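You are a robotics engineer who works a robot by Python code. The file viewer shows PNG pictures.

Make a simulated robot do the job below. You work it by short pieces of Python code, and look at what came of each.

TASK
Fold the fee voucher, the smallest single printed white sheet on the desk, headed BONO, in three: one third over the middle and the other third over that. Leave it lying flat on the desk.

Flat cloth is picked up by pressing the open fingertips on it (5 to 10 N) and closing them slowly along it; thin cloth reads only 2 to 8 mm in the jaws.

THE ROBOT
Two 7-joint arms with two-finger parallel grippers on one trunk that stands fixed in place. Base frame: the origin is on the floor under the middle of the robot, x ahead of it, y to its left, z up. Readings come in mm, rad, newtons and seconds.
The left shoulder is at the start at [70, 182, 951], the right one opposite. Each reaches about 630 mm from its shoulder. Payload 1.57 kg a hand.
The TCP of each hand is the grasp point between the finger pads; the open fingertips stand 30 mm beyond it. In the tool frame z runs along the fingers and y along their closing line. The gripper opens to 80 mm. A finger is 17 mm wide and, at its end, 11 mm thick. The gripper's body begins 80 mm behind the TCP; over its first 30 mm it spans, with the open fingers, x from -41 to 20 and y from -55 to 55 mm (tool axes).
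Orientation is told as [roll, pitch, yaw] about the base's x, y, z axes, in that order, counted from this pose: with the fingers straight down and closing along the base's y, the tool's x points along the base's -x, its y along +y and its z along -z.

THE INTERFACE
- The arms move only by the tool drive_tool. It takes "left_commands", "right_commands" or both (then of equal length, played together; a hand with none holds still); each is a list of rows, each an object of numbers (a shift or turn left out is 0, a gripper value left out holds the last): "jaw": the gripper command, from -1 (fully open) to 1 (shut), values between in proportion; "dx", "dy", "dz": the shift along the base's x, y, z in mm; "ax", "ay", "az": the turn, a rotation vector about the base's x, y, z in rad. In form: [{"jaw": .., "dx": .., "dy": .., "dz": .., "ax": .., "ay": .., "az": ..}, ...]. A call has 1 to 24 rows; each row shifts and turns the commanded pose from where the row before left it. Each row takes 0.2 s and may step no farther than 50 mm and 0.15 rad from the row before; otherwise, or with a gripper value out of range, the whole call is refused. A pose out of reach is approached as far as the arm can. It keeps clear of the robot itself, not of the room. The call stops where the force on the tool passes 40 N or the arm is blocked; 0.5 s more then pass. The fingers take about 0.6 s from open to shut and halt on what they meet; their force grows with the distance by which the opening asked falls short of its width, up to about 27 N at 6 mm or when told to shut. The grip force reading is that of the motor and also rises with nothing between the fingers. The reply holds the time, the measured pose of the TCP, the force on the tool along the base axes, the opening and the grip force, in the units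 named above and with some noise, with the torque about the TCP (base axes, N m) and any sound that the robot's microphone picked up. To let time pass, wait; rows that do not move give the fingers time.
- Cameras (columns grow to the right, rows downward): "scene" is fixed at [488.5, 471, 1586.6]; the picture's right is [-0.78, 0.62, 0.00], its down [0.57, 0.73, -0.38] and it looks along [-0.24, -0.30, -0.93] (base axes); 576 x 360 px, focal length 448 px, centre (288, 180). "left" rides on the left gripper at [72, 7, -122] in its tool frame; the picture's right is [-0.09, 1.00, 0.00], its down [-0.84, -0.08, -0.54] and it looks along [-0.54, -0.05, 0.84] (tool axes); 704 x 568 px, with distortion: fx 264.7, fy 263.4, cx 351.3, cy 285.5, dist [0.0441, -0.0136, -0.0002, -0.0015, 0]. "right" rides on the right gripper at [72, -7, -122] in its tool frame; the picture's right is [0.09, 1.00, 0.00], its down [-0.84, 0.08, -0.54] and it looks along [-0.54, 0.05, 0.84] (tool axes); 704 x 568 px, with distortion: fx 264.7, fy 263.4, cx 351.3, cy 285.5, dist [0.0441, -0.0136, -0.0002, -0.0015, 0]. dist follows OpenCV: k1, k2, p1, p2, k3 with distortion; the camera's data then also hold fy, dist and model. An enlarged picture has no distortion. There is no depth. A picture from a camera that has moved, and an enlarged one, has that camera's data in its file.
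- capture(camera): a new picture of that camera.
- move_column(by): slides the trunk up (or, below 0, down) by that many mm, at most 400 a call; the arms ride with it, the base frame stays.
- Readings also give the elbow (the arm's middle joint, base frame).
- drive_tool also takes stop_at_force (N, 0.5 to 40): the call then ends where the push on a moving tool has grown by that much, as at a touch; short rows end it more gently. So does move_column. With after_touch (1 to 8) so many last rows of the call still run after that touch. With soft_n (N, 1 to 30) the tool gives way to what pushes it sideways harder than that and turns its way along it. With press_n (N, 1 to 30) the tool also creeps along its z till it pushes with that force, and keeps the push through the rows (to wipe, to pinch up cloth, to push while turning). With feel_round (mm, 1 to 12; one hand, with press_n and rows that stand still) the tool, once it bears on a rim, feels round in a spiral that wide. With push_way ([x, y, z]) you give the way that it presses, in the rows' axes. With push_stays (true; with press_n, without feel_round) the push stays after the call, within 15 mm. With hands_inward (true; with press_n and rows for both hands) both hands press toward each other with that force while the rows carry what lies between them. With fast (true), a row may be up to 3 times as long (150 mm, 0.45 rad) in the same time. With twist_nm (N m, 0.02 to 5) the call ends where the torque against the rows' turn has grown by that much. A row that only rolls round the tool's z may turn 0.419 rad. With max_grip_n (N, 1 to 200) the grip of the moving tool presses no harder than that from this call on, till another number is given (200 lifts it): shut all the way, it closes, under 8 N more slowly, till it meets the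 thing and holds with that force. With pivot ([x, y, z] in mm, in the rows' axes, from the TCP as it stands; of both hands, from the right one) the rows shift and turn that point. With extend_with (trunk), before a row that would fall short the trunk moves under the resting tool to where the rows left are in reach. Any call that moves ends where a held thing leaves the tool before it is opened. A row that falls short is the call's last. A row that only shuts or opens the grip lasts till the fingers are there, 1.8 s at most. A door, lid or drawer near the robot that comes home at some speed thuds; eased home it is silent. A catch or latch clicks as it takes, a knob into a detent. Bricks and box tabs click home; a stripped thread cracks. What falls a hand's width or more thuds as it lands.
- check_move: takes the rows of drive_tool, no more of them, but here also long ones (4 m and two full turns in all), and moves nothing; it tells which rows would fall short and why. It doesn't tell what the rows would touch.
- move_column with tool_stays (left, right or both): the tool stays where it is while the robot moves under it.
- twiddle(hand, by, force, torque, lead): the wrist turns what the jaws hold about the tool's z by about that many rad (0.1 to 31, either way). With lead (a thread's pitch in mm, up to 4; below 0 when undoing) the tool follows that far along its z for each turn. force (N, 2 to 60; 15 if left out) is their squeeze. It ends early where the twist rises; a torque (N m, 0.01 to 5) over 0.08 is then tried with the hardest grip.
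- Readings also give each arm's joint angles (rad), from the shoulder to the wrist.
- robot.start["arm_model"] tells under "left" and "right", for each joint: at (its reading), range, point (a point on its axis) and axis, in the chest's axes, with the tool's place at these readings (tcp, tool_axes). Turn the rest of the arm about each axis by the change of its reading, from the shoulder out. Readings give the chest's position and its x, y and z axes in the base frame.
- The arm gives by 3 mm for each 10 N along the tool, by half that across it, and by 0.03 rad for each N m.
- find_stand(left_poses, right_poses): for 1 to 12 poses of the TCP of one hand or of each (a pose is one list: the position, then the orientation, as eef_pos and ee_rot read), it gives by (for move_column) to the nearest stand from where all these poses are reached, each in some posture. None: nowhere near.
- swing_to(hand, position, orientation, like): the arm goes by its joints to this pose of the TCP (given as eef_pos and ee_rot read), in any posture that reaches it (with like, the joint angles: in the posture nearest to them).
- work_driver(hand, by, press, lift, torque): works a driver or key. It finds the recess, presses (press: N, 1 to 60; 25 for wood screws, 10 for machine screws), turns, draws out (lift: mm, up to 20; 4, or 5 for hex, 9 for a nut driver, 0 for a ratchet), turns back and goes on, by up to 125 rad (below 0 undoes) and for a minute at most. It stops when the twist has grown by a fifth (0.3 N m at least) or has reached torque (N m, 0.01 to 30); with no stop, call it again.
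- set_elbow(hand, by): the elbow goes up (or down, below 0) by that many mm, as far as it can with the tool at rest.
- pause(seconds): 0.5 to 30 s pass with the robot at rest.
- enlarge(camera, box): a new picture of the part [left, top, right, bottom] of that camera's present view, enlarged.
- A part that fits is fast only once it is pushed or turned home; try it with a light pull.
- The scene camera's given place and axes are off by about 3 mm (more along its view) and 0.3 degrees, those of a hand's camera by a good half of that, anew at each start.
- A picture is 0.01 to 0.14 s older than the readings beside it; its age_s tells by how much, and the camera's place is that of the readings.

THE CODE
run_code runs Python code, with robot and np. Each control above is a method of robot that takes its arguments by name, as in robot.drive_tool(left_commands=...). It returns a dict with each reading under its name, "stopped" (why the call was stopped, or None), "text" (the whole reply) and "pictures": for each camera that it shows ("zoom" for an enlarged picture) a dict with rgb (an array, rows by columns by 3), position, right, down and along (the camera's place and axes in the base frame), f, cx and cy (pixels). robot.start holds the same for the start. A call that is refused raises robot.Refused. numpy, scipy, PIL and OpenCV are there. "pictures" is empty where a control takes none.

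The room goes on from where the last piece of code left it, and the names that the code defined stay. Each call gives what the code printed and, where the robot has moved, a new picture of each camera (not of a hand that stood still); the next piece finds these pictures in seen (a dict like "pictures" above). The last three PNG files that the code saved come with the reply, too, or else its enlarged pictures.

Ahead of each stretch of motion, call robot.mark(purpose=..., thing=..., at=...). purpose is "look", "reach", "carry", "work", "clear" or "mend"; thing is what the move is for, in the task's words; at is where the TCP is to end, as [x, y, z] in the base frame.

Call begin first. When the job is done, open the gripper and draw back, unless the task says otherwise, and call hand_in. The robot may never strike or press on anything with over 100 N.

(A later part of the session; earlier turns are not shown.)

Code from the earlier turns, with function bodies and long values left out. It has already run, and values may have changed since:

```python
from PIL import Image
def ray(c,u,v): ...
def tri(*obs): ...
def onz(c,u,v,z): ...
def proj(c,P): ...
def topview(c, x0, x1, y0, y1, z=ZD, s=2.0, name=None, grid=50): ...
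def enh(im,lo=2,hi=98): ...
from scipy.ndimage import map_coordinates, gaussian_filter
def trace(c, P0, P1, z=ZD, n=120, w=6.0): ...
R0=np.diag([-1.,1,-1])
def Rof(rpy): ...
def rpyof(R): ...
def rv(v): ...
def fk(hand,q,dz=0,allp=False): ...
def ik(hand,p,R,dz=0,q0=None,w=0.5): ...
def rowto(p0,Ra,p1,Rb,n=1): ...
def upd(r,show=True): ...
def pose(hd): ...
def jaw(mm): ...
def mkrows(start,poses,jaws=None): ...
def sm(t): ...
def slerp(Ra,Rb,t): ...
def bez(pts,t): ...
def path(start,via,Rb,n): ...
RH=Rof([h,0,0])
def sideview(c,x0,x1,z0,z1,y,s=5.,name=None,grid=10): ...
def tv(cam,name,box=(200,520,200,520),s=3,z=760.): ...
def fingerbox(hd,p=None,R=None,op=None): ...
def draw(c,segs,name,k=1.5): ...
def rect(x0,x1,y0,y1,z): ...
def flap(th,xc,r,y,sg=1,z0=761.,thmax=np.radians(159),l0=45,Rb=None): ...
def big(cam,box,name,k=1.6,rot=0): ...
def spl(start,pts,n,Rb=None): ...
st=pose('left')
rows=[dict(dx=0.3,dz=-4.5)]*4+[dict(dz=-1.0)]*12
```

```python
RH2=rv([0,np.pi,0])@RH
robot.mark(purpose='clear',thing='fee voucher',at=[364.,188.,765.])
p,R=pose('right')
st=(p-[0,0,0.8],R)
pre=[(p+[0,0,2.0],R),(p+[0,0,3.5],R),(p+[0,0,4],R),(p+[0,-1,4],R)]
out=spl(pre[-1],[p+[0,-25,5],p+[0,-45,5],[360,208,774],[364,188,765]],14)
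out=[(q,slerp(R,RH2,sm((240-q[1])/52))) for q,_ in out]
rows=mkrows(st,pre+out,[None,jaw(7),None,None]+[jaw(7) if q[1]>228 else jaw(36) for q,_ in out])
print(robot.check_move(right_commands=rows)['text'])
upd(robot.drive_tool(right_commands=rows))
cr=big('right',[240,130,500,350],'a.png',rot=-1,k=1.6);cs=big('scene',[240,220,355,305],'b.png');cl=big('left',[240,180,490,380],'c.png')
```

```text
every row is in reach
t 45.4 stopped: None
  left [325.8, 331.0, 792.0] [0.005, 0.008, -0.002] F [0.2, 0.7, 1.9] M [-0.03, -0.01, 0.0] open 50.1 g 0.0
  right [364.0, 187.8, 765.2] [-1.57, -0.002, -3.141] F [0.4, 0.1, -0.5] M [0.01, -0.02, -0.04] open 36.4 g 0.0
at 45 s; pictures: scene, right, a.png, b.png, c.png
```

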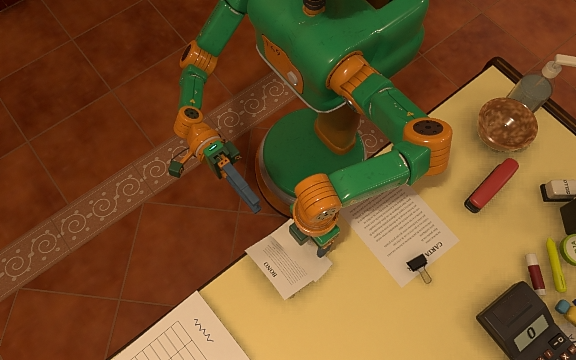

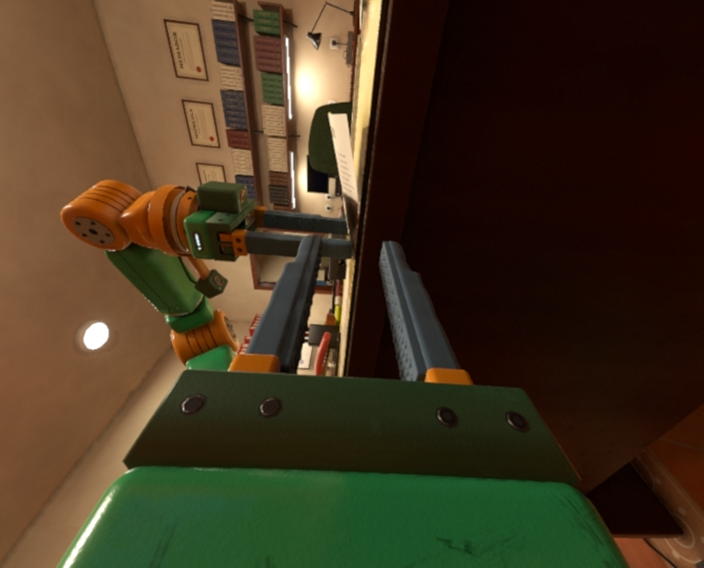

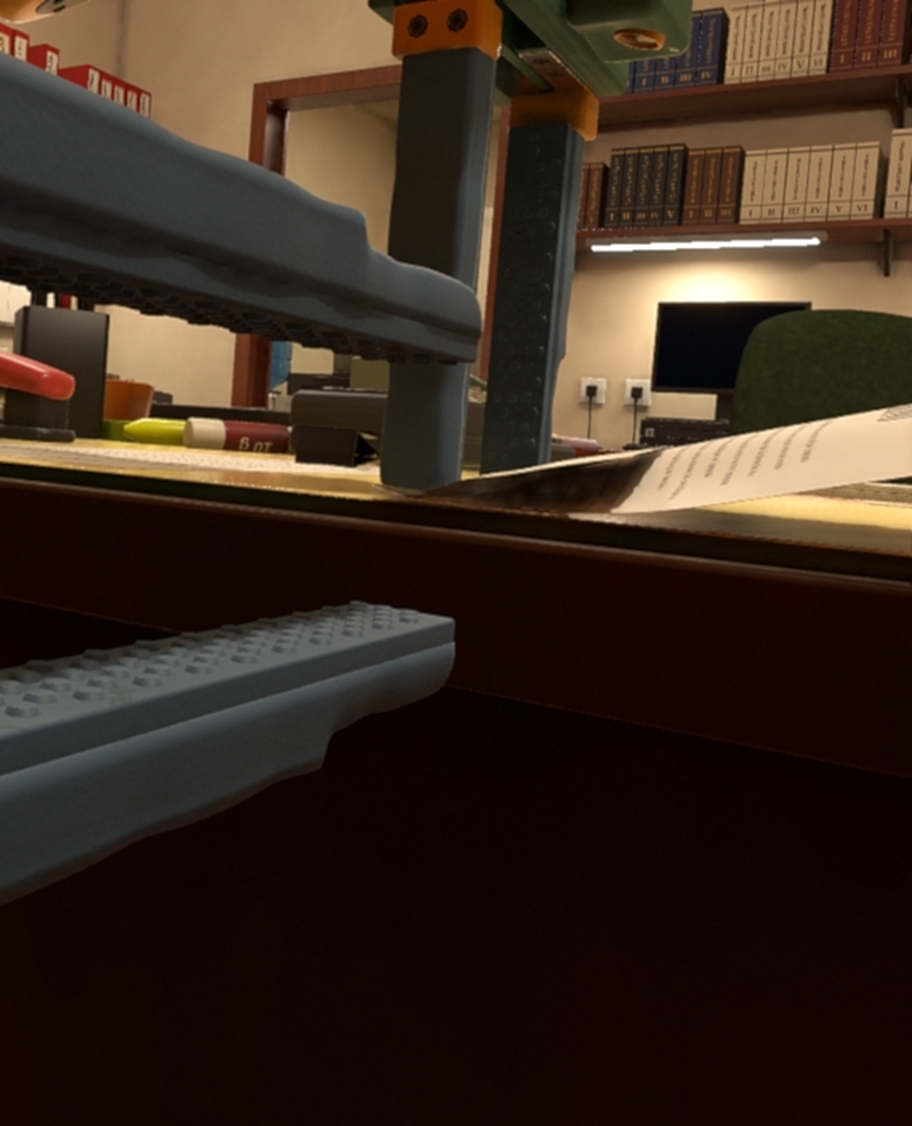

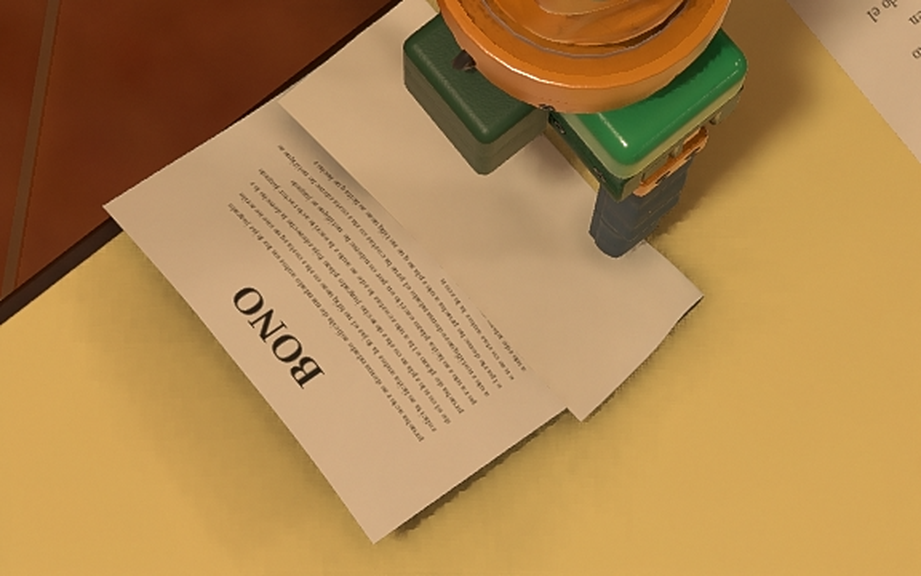

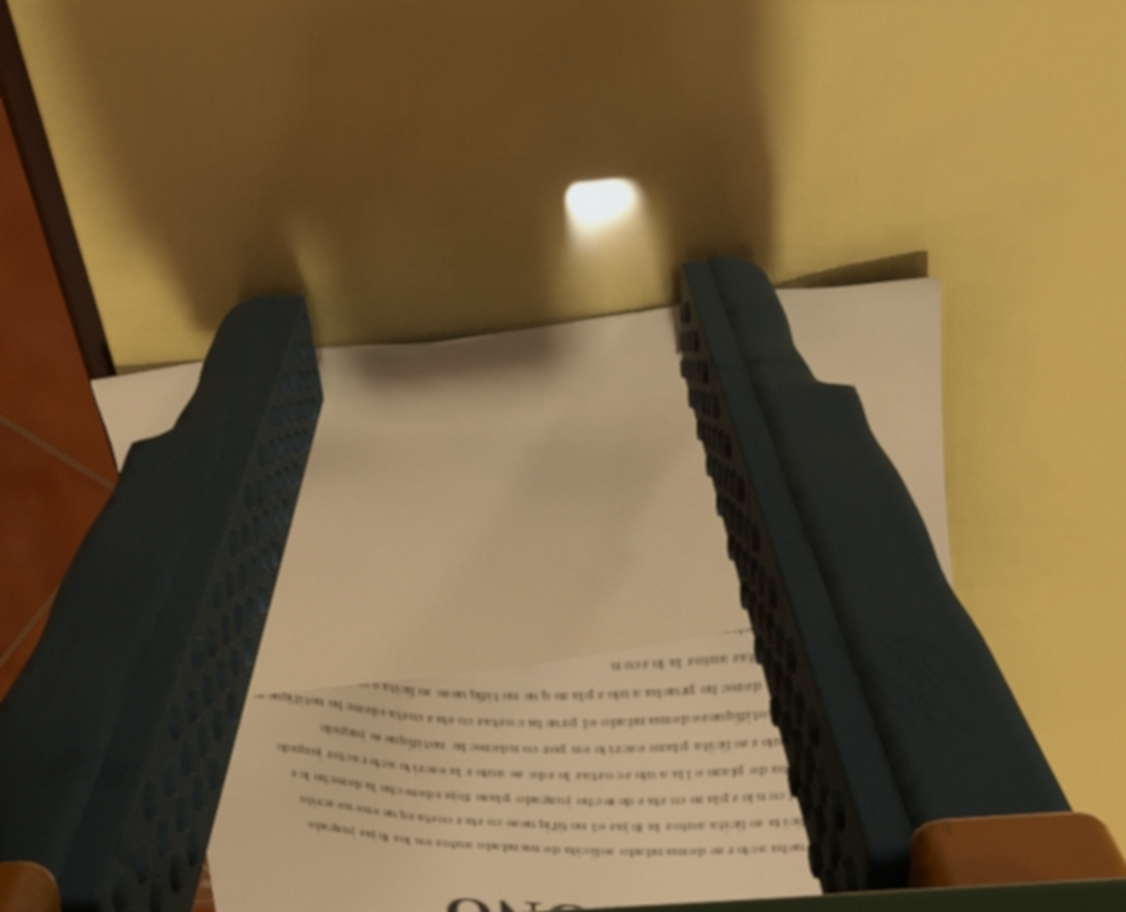

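```python
cs=big('scene',[262,245,342,302],'a.png',k=2.4)
cr=robot.enlarge(camera='right',box=[270,100,440,260])['pictures']['zoom']
sideview(cr,300,460,745,800,275,s=9,name='b.png',grid=10)
cr2=big('right',[300,165,400,260],'c.png',rot=-1,k=2)
```

```text
at 45 s; pictures: a.png, b.png, c.png
```

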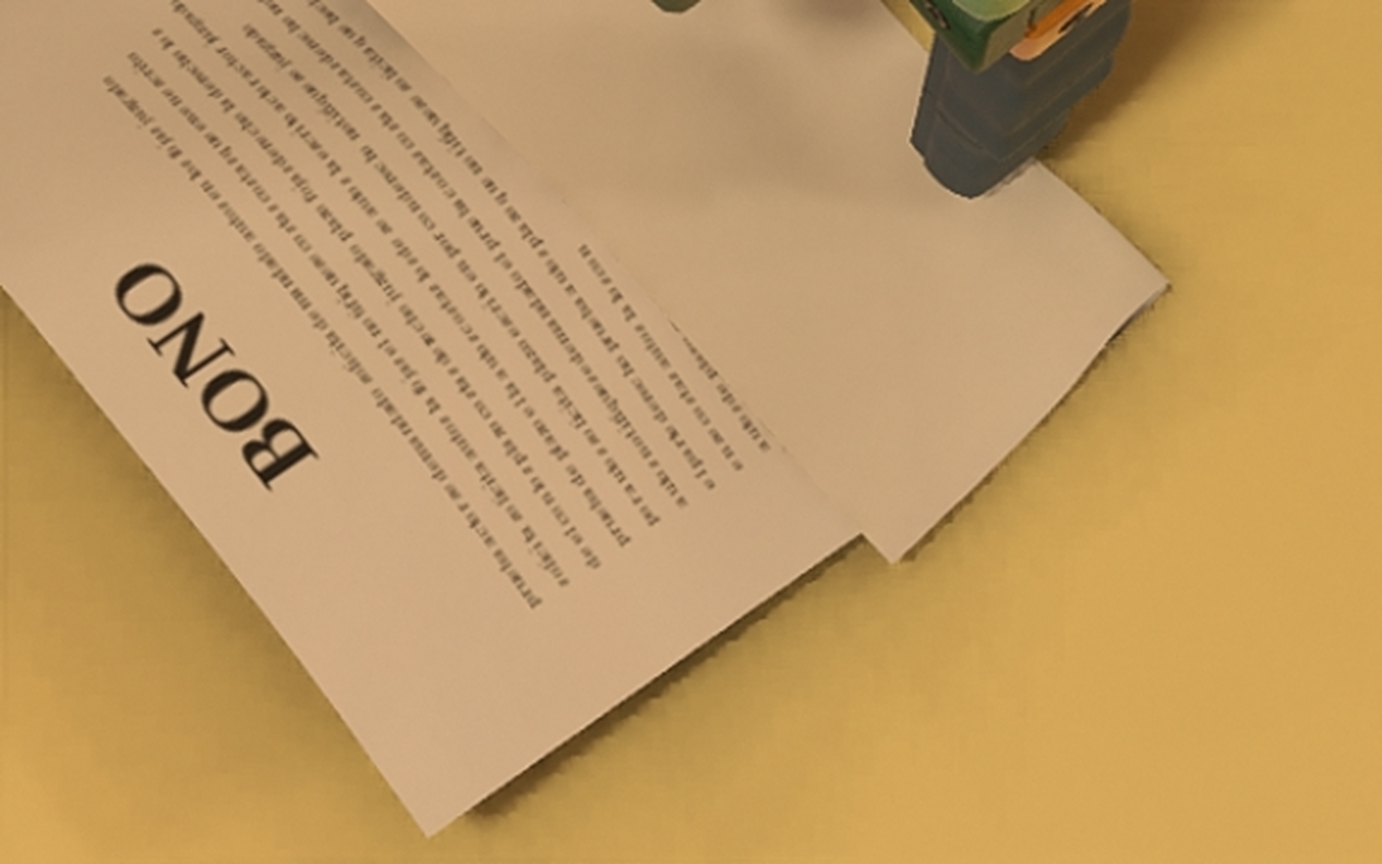

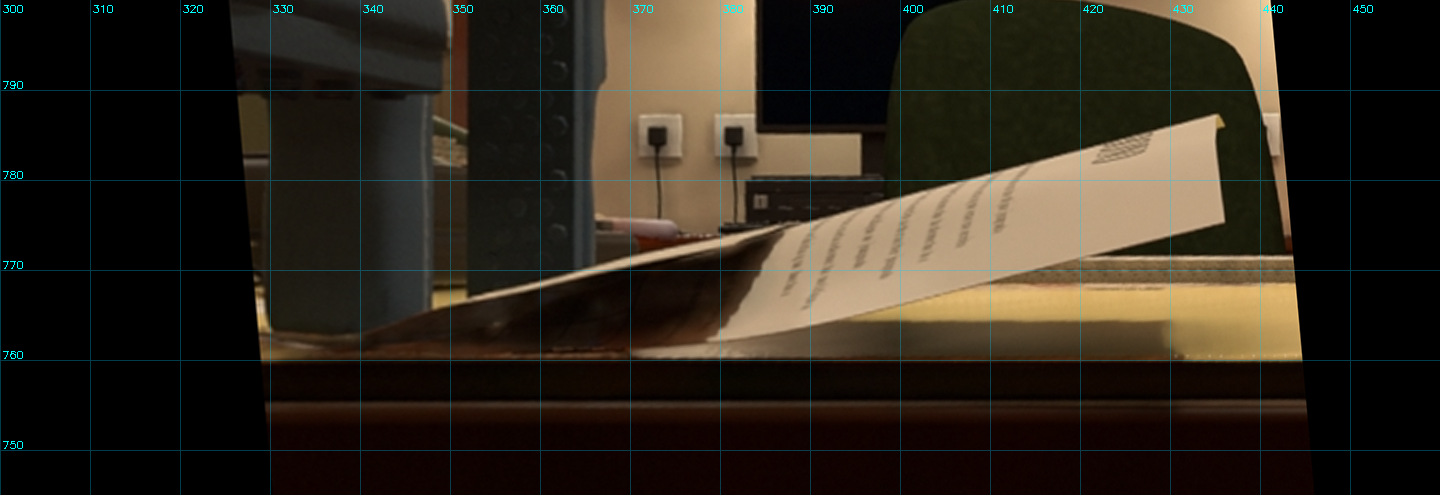

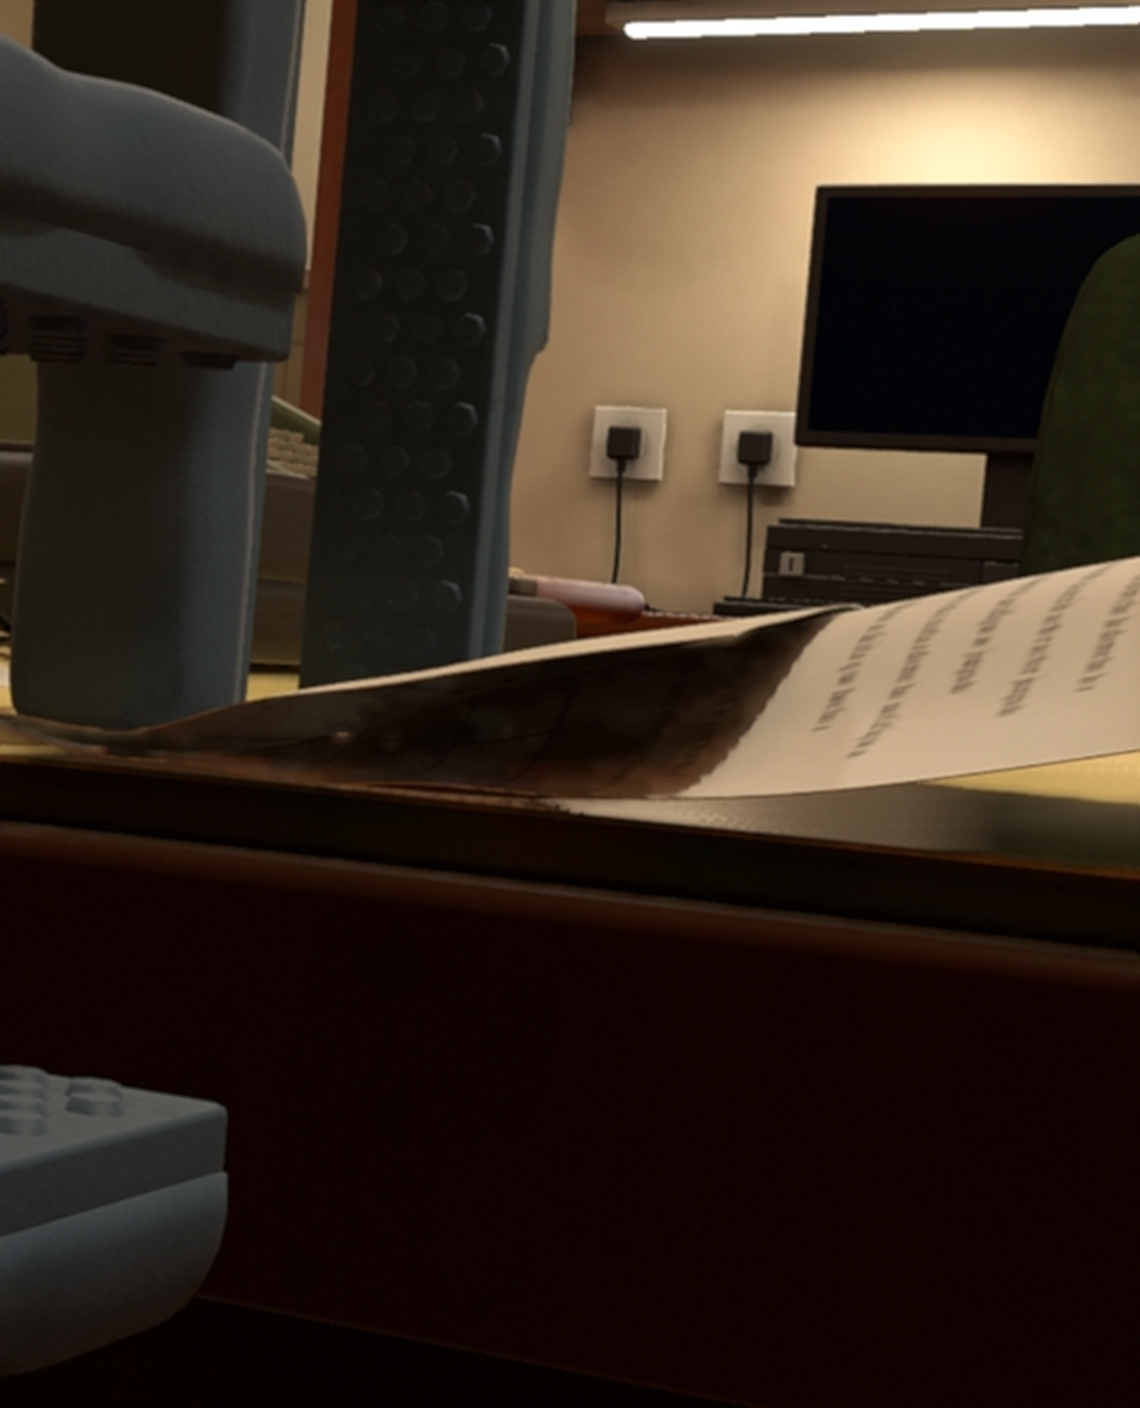

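```python
print('far crease',onz(cs,1168/2.4,287/2.4,765),'far flap corner',onz(cs,895/2.4,565/2.4,772),'C',onz(cs,428/2.4,837/2.4,793))
robot.mark(purpose='work',thing='first crease of the fee voucher',at=[328.,352.,793.])
st=pose('left')
rows=mkrows(st,spl(st,[[325.5,333,808],[325,343,817],[325,351,816]],6,R0))
upd(robot.drive_tool(left_commands=rows))
cr=robot.enlarge(camera='right',box=[270,100,440,270])['pictures']['zoom']
sideview(cr,300,460,745,800,275,s=9,name='a.png',grid=10)
cs=robot.enlarge(camera='scene',box=[235,210,355,310])['pictures']['zoom']
topview(cs,300,460,255,415,z=762,s=6,name='b.png',grid=10)
cl=big('left',[200,180,450,380],'c.png')
```

```text
far crease [317.35 389.69 765.  ] far flap corner [365.77 395.45 772.  ] C [430.21 387.95 793.  ]
t 46.8 stopped: None
  left [326.9, 351.9, 815.6] [-0.004, 0.002, -0.001] F [-0.4, 0.4, -0.3] M [0.02, -0.01, 0.04] open 50.1 g 0.1
  right [364.0, 188.1, 765.2] [-1.57, -0.002, -3.141] F [0.0, -0.3, 0.2] M [-0.02, -0.03, -0.01] open 36.4 g 0.0
at 47 s; pictures: scene, left, a.png, b.png, c.png
```

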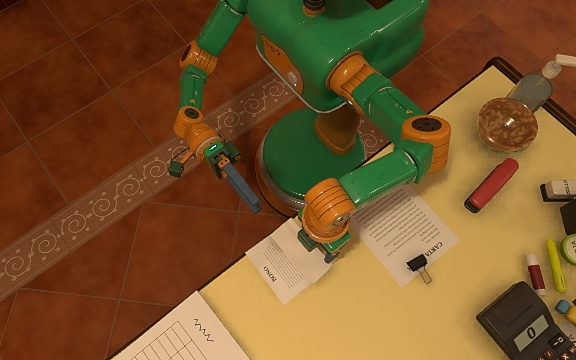

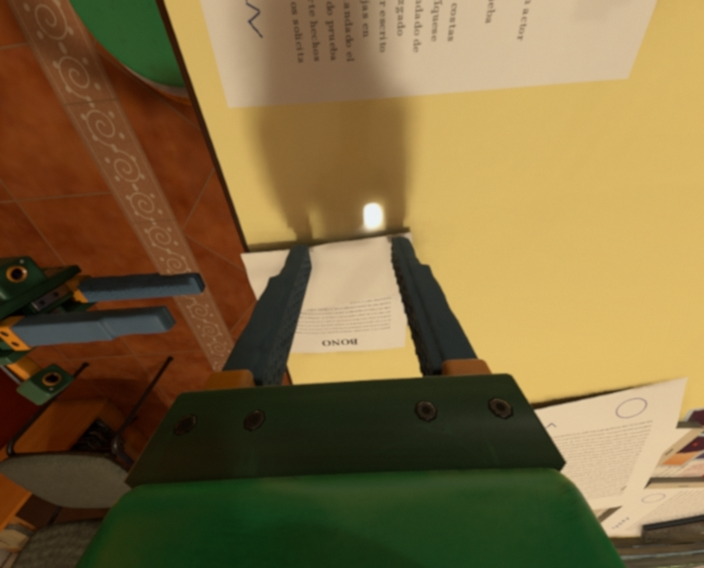

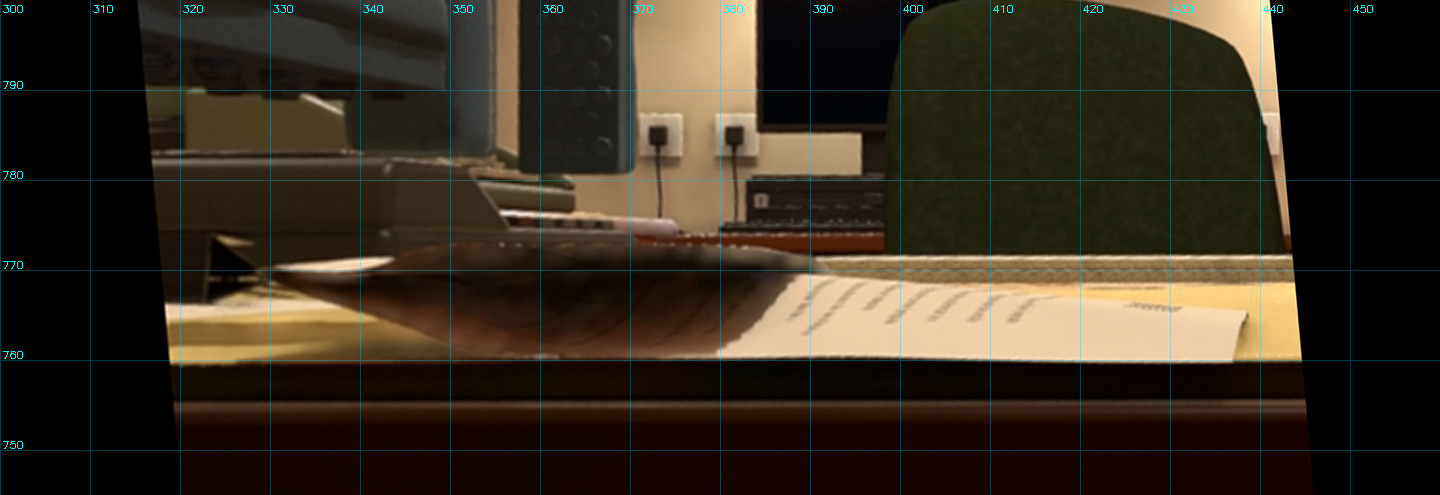

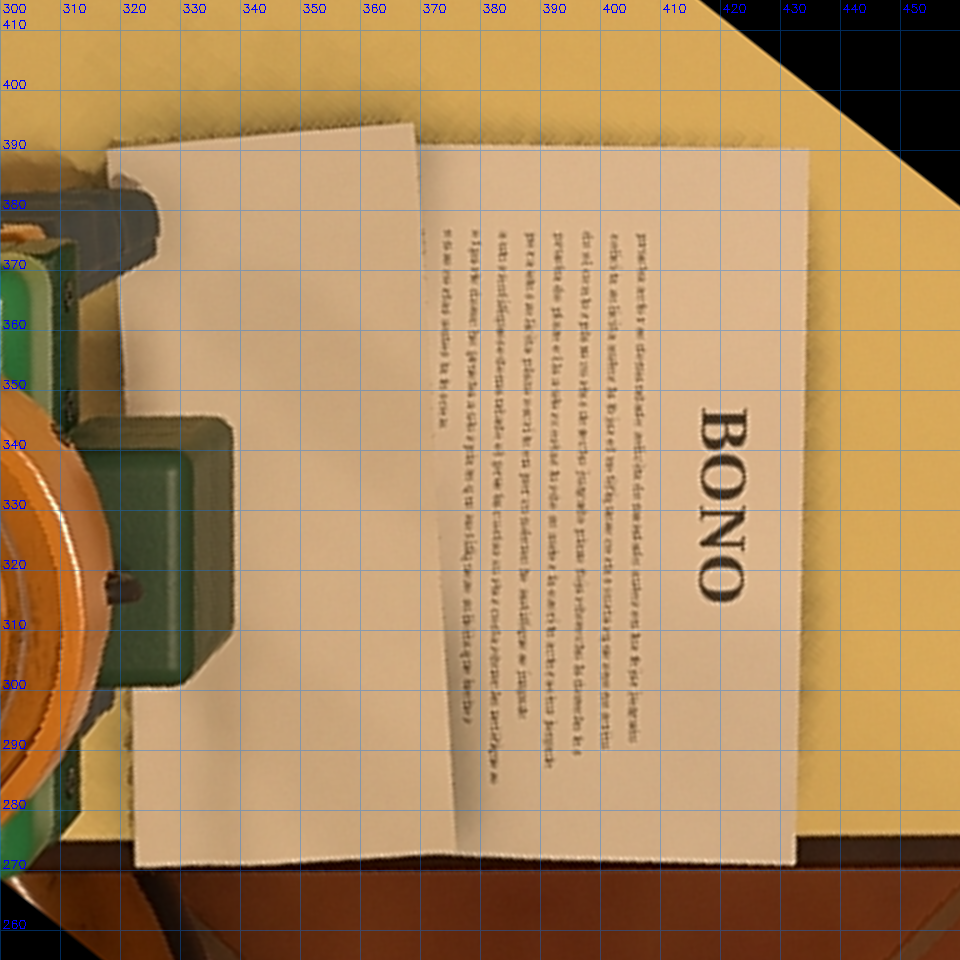

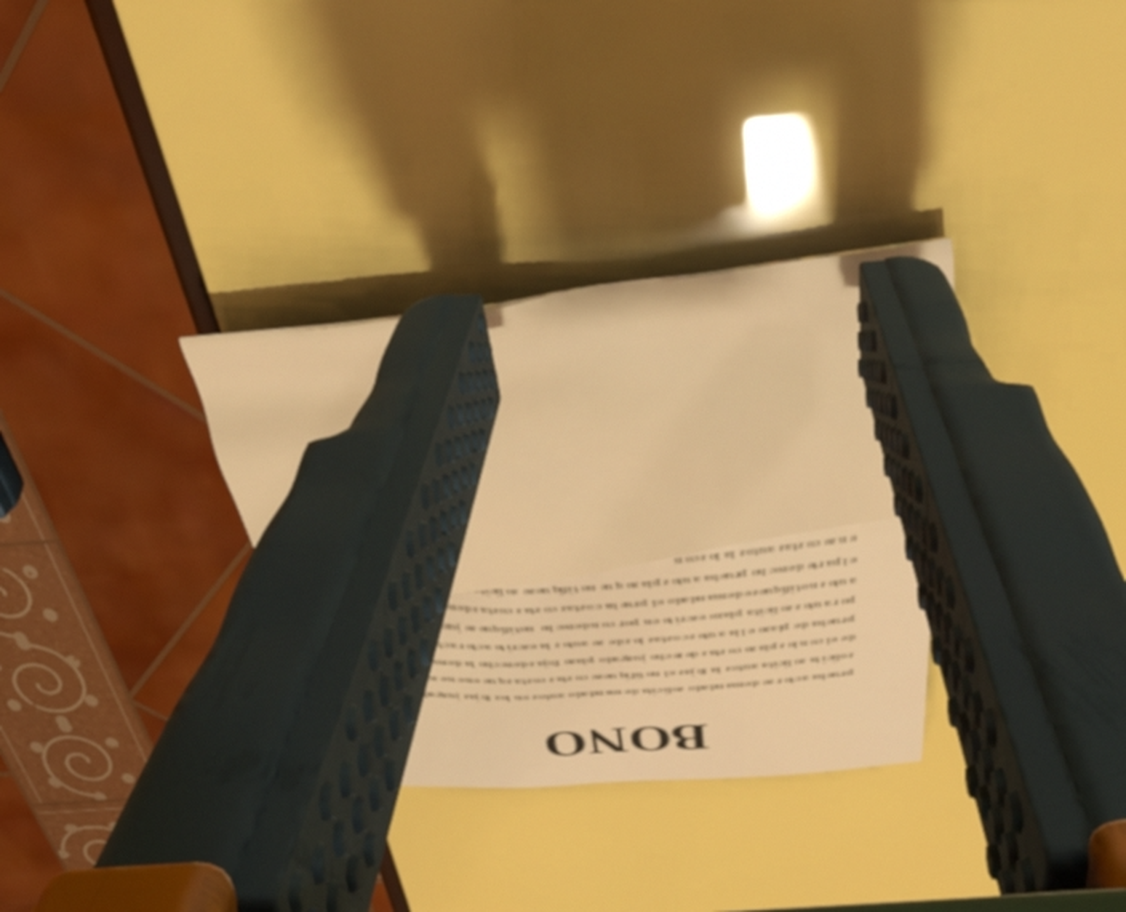

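```python
def gam(im,g=0.6): return (255*(im/255.)**g).astype(np.uint8)
cr=robot.enlarge(camera='right',box=[300,180,410,272])['pictures']['zoom']
Image.fromarray(gam(sideview(cr,322,397,752,782,272,s=20,grid=10))).save('a.png')
cl=robot.enlarge(camera='left',box=[232,215,350,310])['pictures']['zoom']
def stretch(im,lo,hi): 
    g=gaussian_filter(im.astype(float).mean(2),1.0);return np.clip((g-lo)/(hi-lo)*255,0,255).astype(np.uint8)
cl2=robot.enlarge(camera='left',box=[230,205,430,365])['pictures']['zoom']
m=np.median(cl2['rgb'][200:300,330:500].mean(2));print(m)
Image.fromarray(stretch(cl2['rgb'],m-22,m+12)).resize((1408,1140),Image.LANCZOS).save('b.png')
t=topview(cs,300,460,255,415,z=766,s=6,grid=0);m=np.median(t[300:600,260:400].mean(2))
Image.fromarray(stretch(t,m-22,m+14)).save('c.png')
```

```text
171.0
at 47 s; pictures: a.png, b.png, c.png
```

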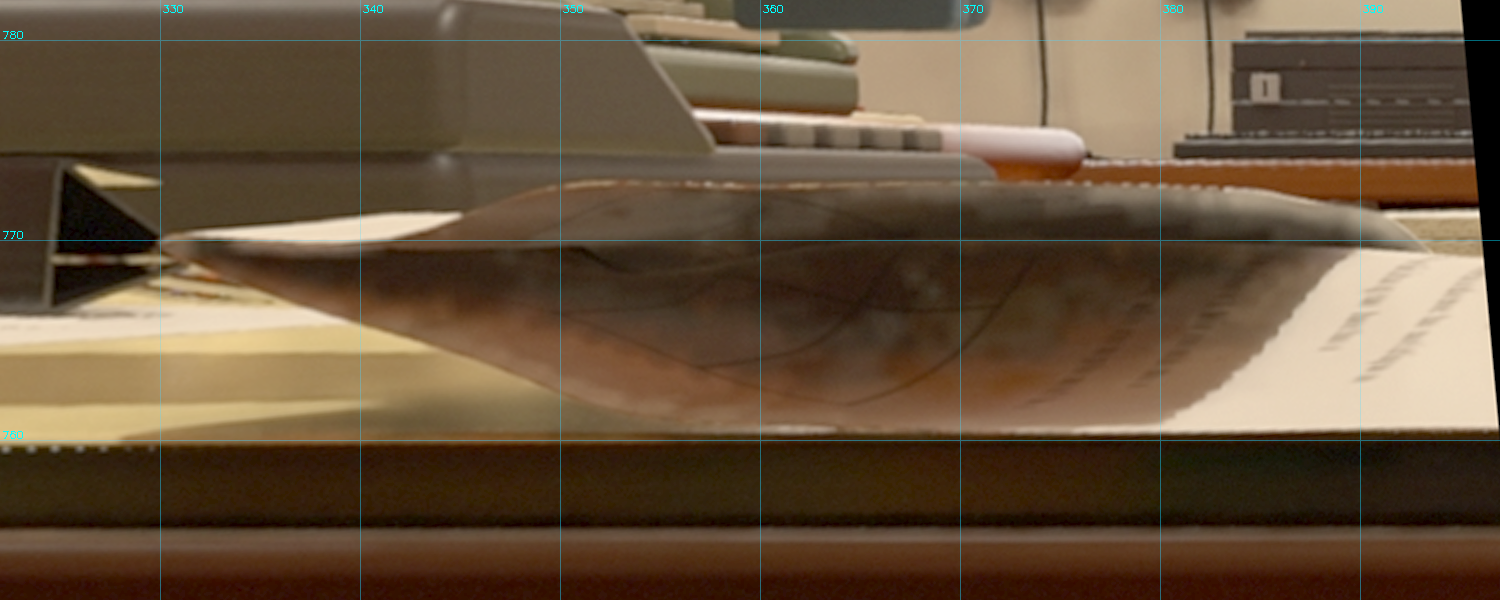

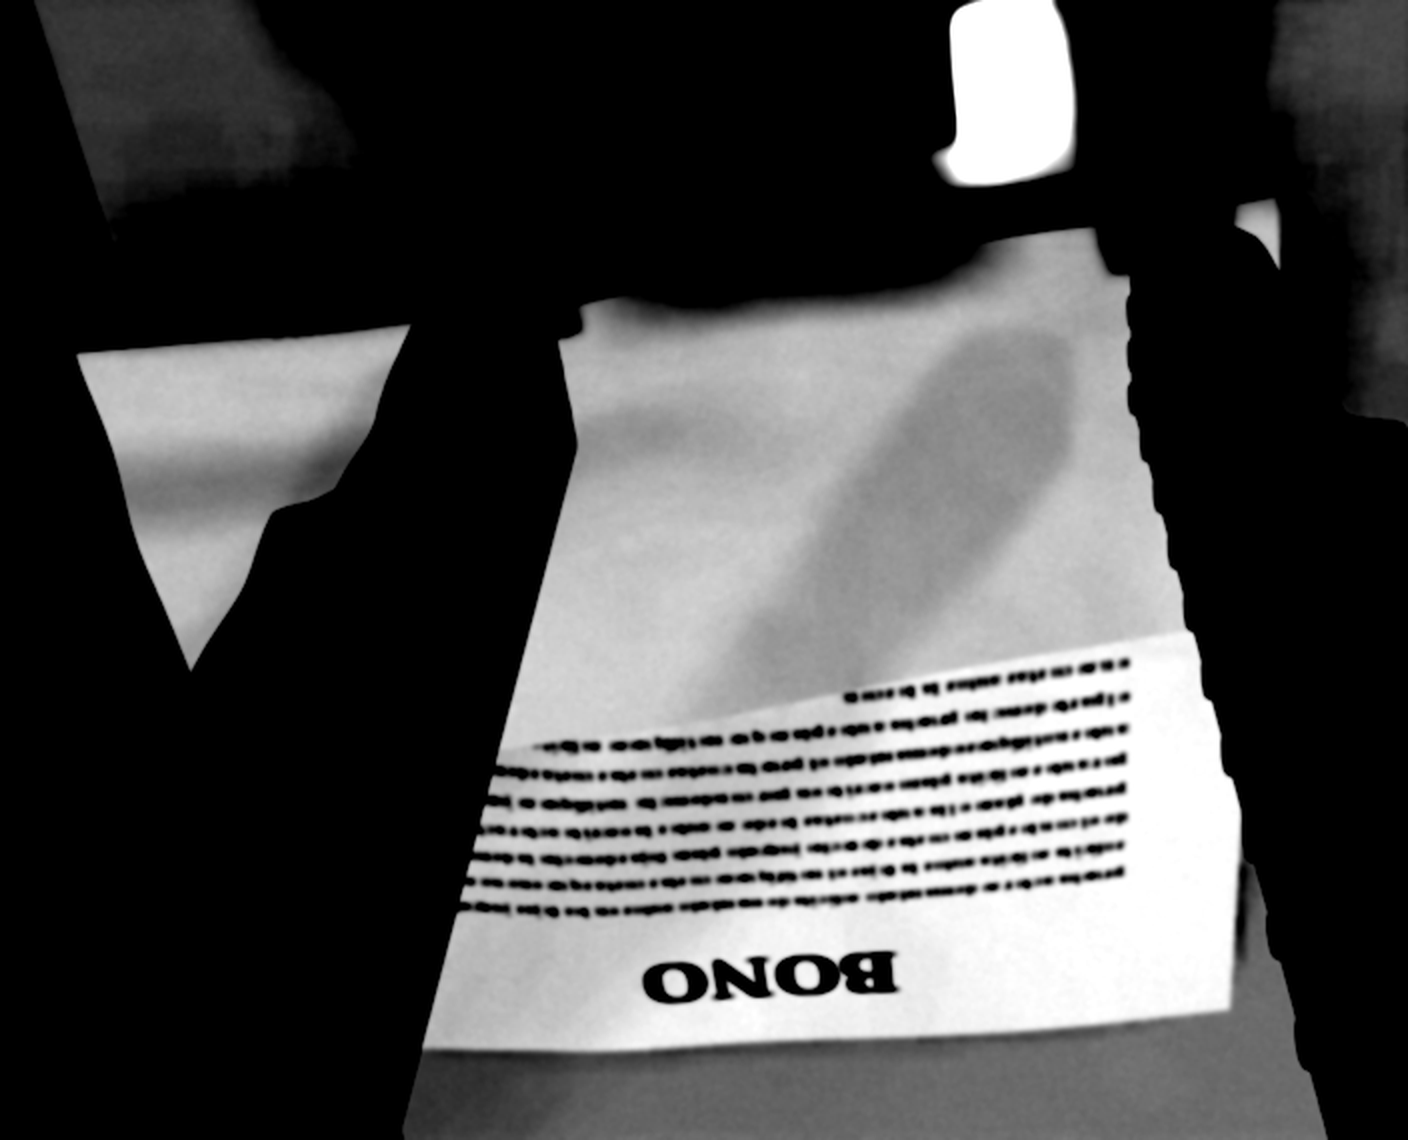

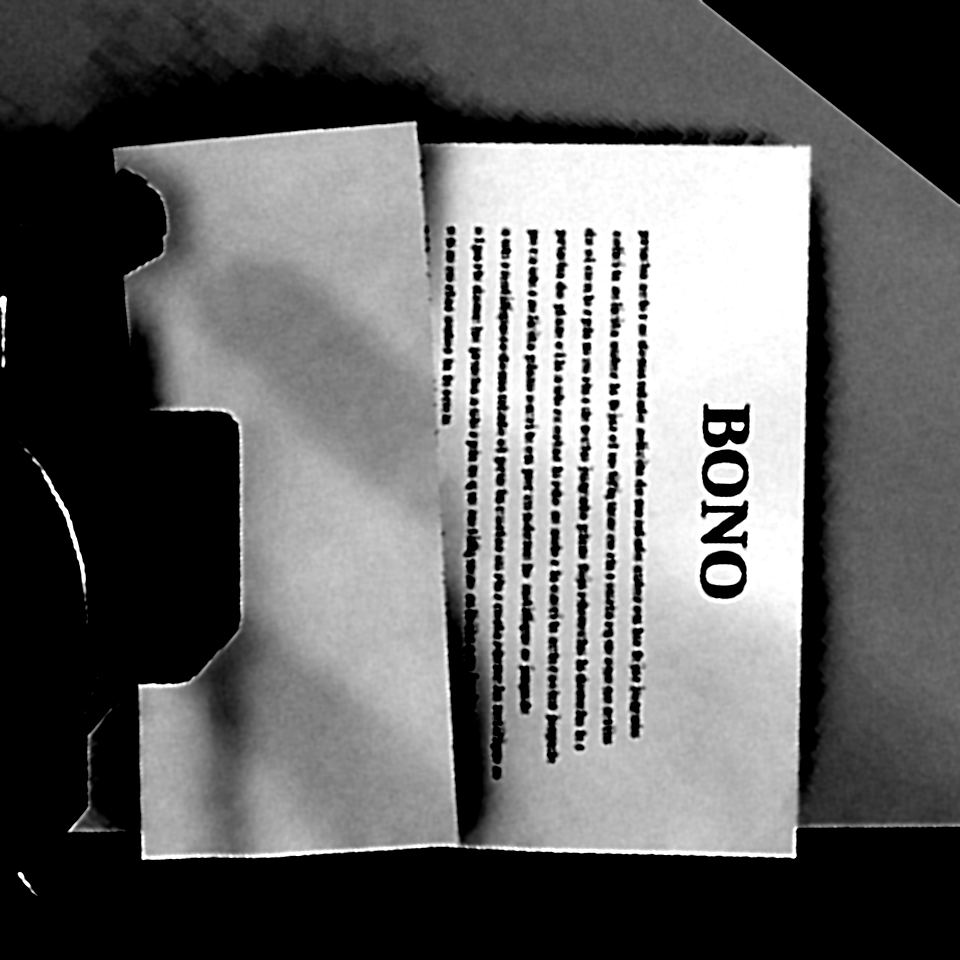

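```python
rows=[dict(dx=0.2,dz=-5)]*4+[dict(dz=-1.0)]*14
upd(robot.drive_tool(left_commands=rows,stop_at_force=20))
def views(x0=300,x1=460,ynear=272,sb=[235,210,355,310],yb=(255,415),rb=[270,100,440,270],lb=[200,180,450,380]):
    global cr,cs,cl
    cr=robot.enlarge(camera='right',box=rb)['pictures']['zoom']
    Image.fromarray(gam(sideview(cr,x0,x1,745,800,ynear,s=9,grid=10),0.8)).save('a.png')
    cs=robot.enlarge(camera='scene',box=sb)['pictures']['zoom']
    topview(cs,x0,x1,*yb,z=762,s=5,name='b.png',grid=10)
    cl=big('left',lb,'c.png',k=1.3)
views()
```

```text
t 50.5 stopped: stopped in row 16 (left hand): the force on the tool changed by as much as was asked; the commanded pose now lies on the row's line, as far along as the tool got
  left [327.1, 352.4, 790.3] [-0.002, -0.007, 0.001] F [0.1, 0.5, 2.7] M [-0.01, -0.06, 0.02] open 50.1 g 0.1
  right [364.0, 187.9, 765.3] [-1.571, -0.004, 3.141] F [-0.2, 0.7, 0.5] M [0.02, -0.03, 0.01] open 36.4 g 0.1
at 50 s; pictures: scene, left, a.png, b.png, c.png
```

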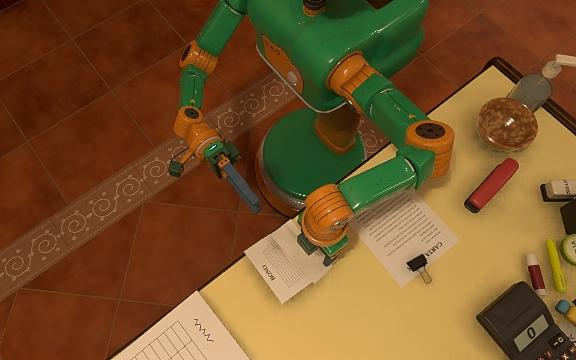

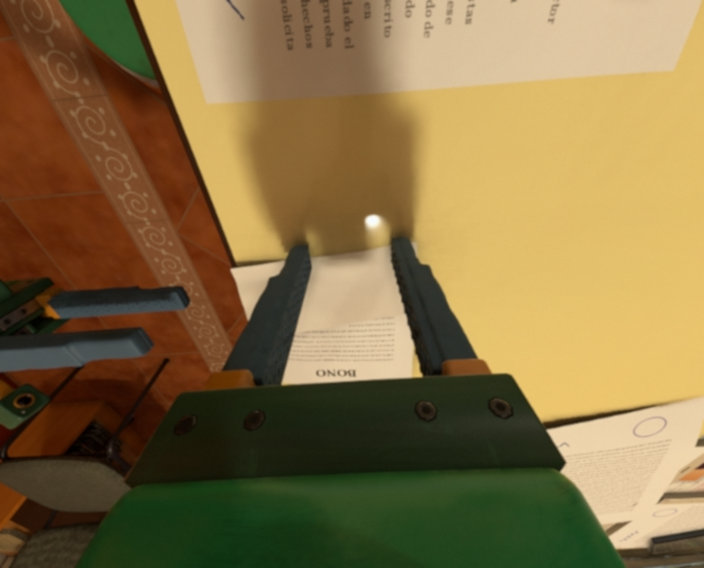

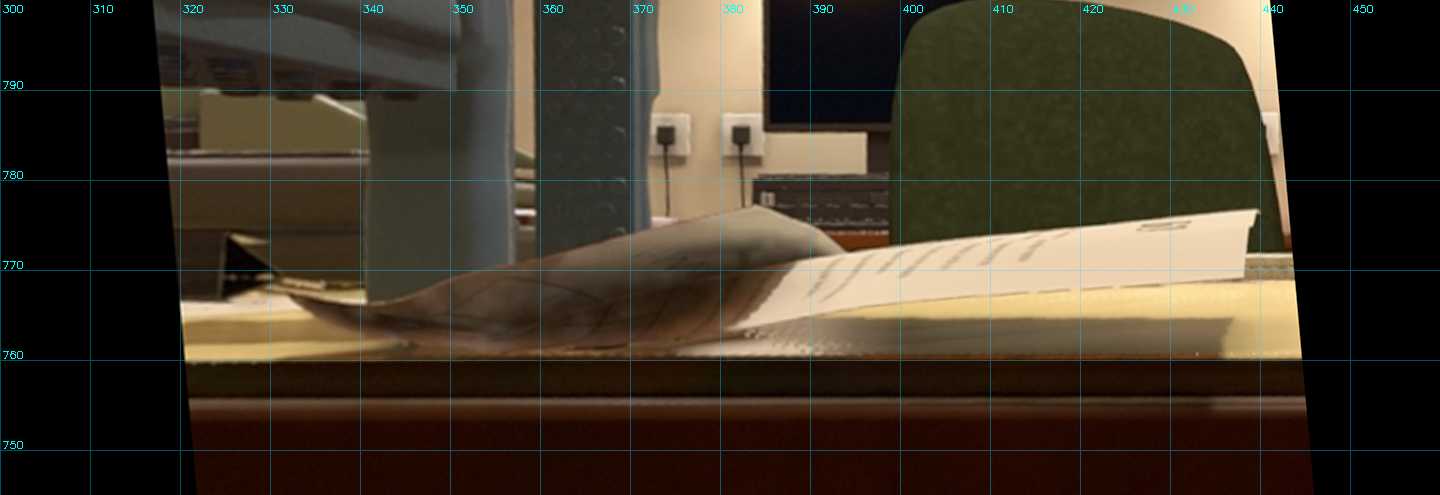

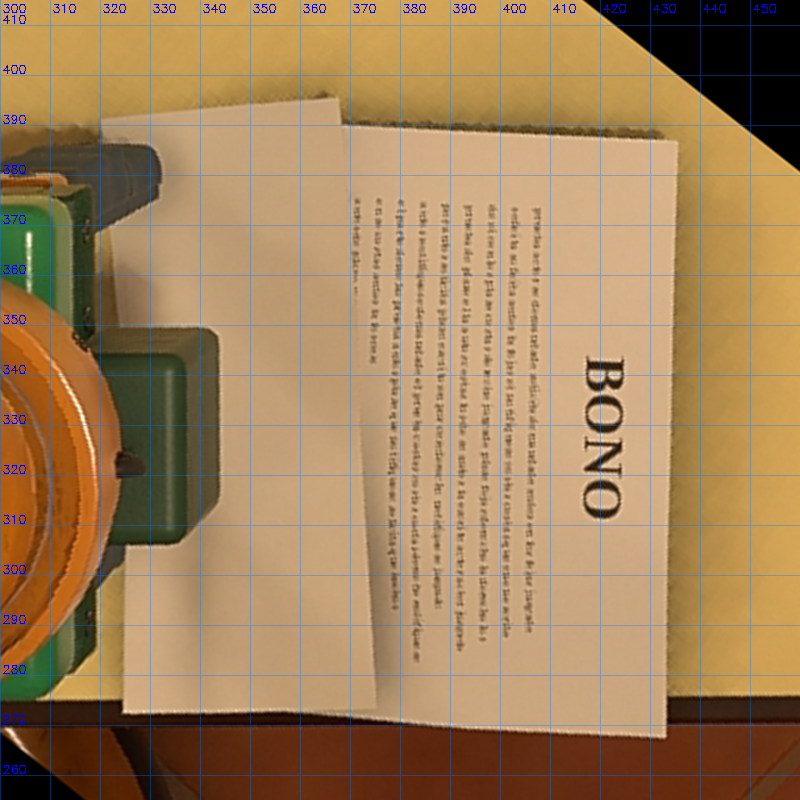

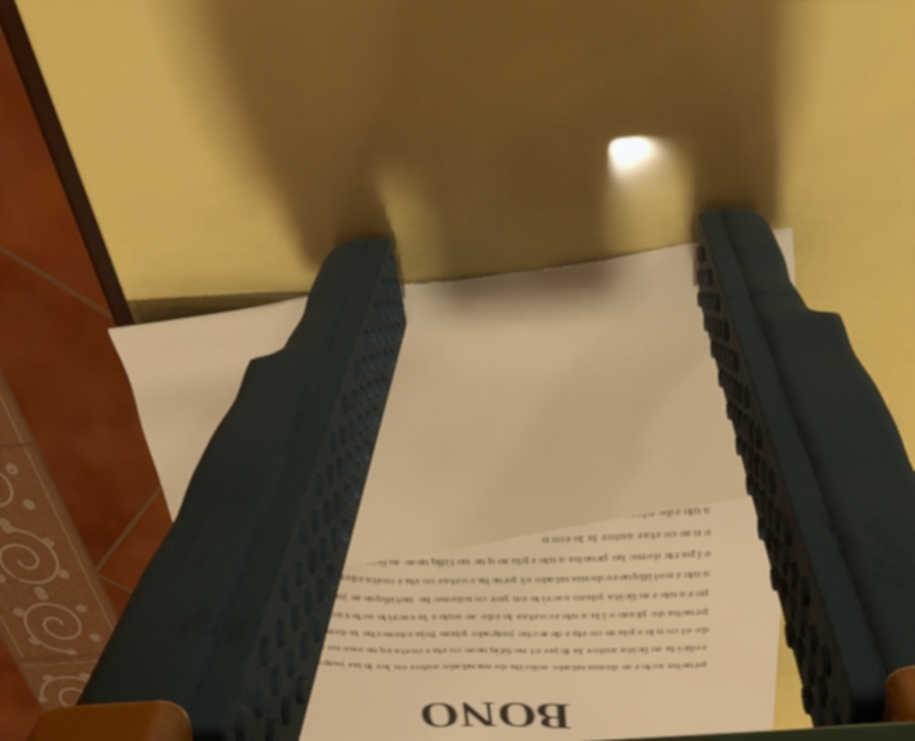

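```python
robot.mark(purpose='work',thing='first fold of the fee voucher',at=[342.,298.,792.])
st=pose('left')
ps=spl(st,[[328,350,808],[334,330,818],[341,303,815],[342,298,803],[342,298,796]],12,R0)
rows=mkrows(st,ps,[None,None,None,jaw(20)]+[None]*8)
upd(robot.drive_tool(left_commands=rows))
upd(robot.drive_tool(left_commands=[{}]*6,press_n=20))
views(lb=[250,160,530,380])
```

```text
t 53.3 stopped: None
  left [341.0, 298.3, 797.3] [0.001, 0.002, 0.001] F [-0.4, -0.1, -0.5] M [-0.01, 0.03, 0.01] open 20.1 g 0.1
  right [364.0, 188.1, 765.2] [-1.571, -0.004, -3.141] F [-0.8, -0.3, -0.2] M [0.02, -0.01, 0.02] open 36.4 g 0.0
t 54.8 stopped: None
  left [341.4, 297.9, 790.4] [0.003, 0.002, 0.001] F [0.8, 3.7, 19.2] M [-0.03, -0.03, 0.03] open 20.1 g 0.1
  right [362.5, 187.2, 766.1] [-1.573, -0.002, -3.141] F [0.0, -0.5, 0.3] M [-0.02, 0.0, -0.05] open 36.4 g 0.1
at 55 s; pictures: scene, left, a.png, b.png, c.png
```

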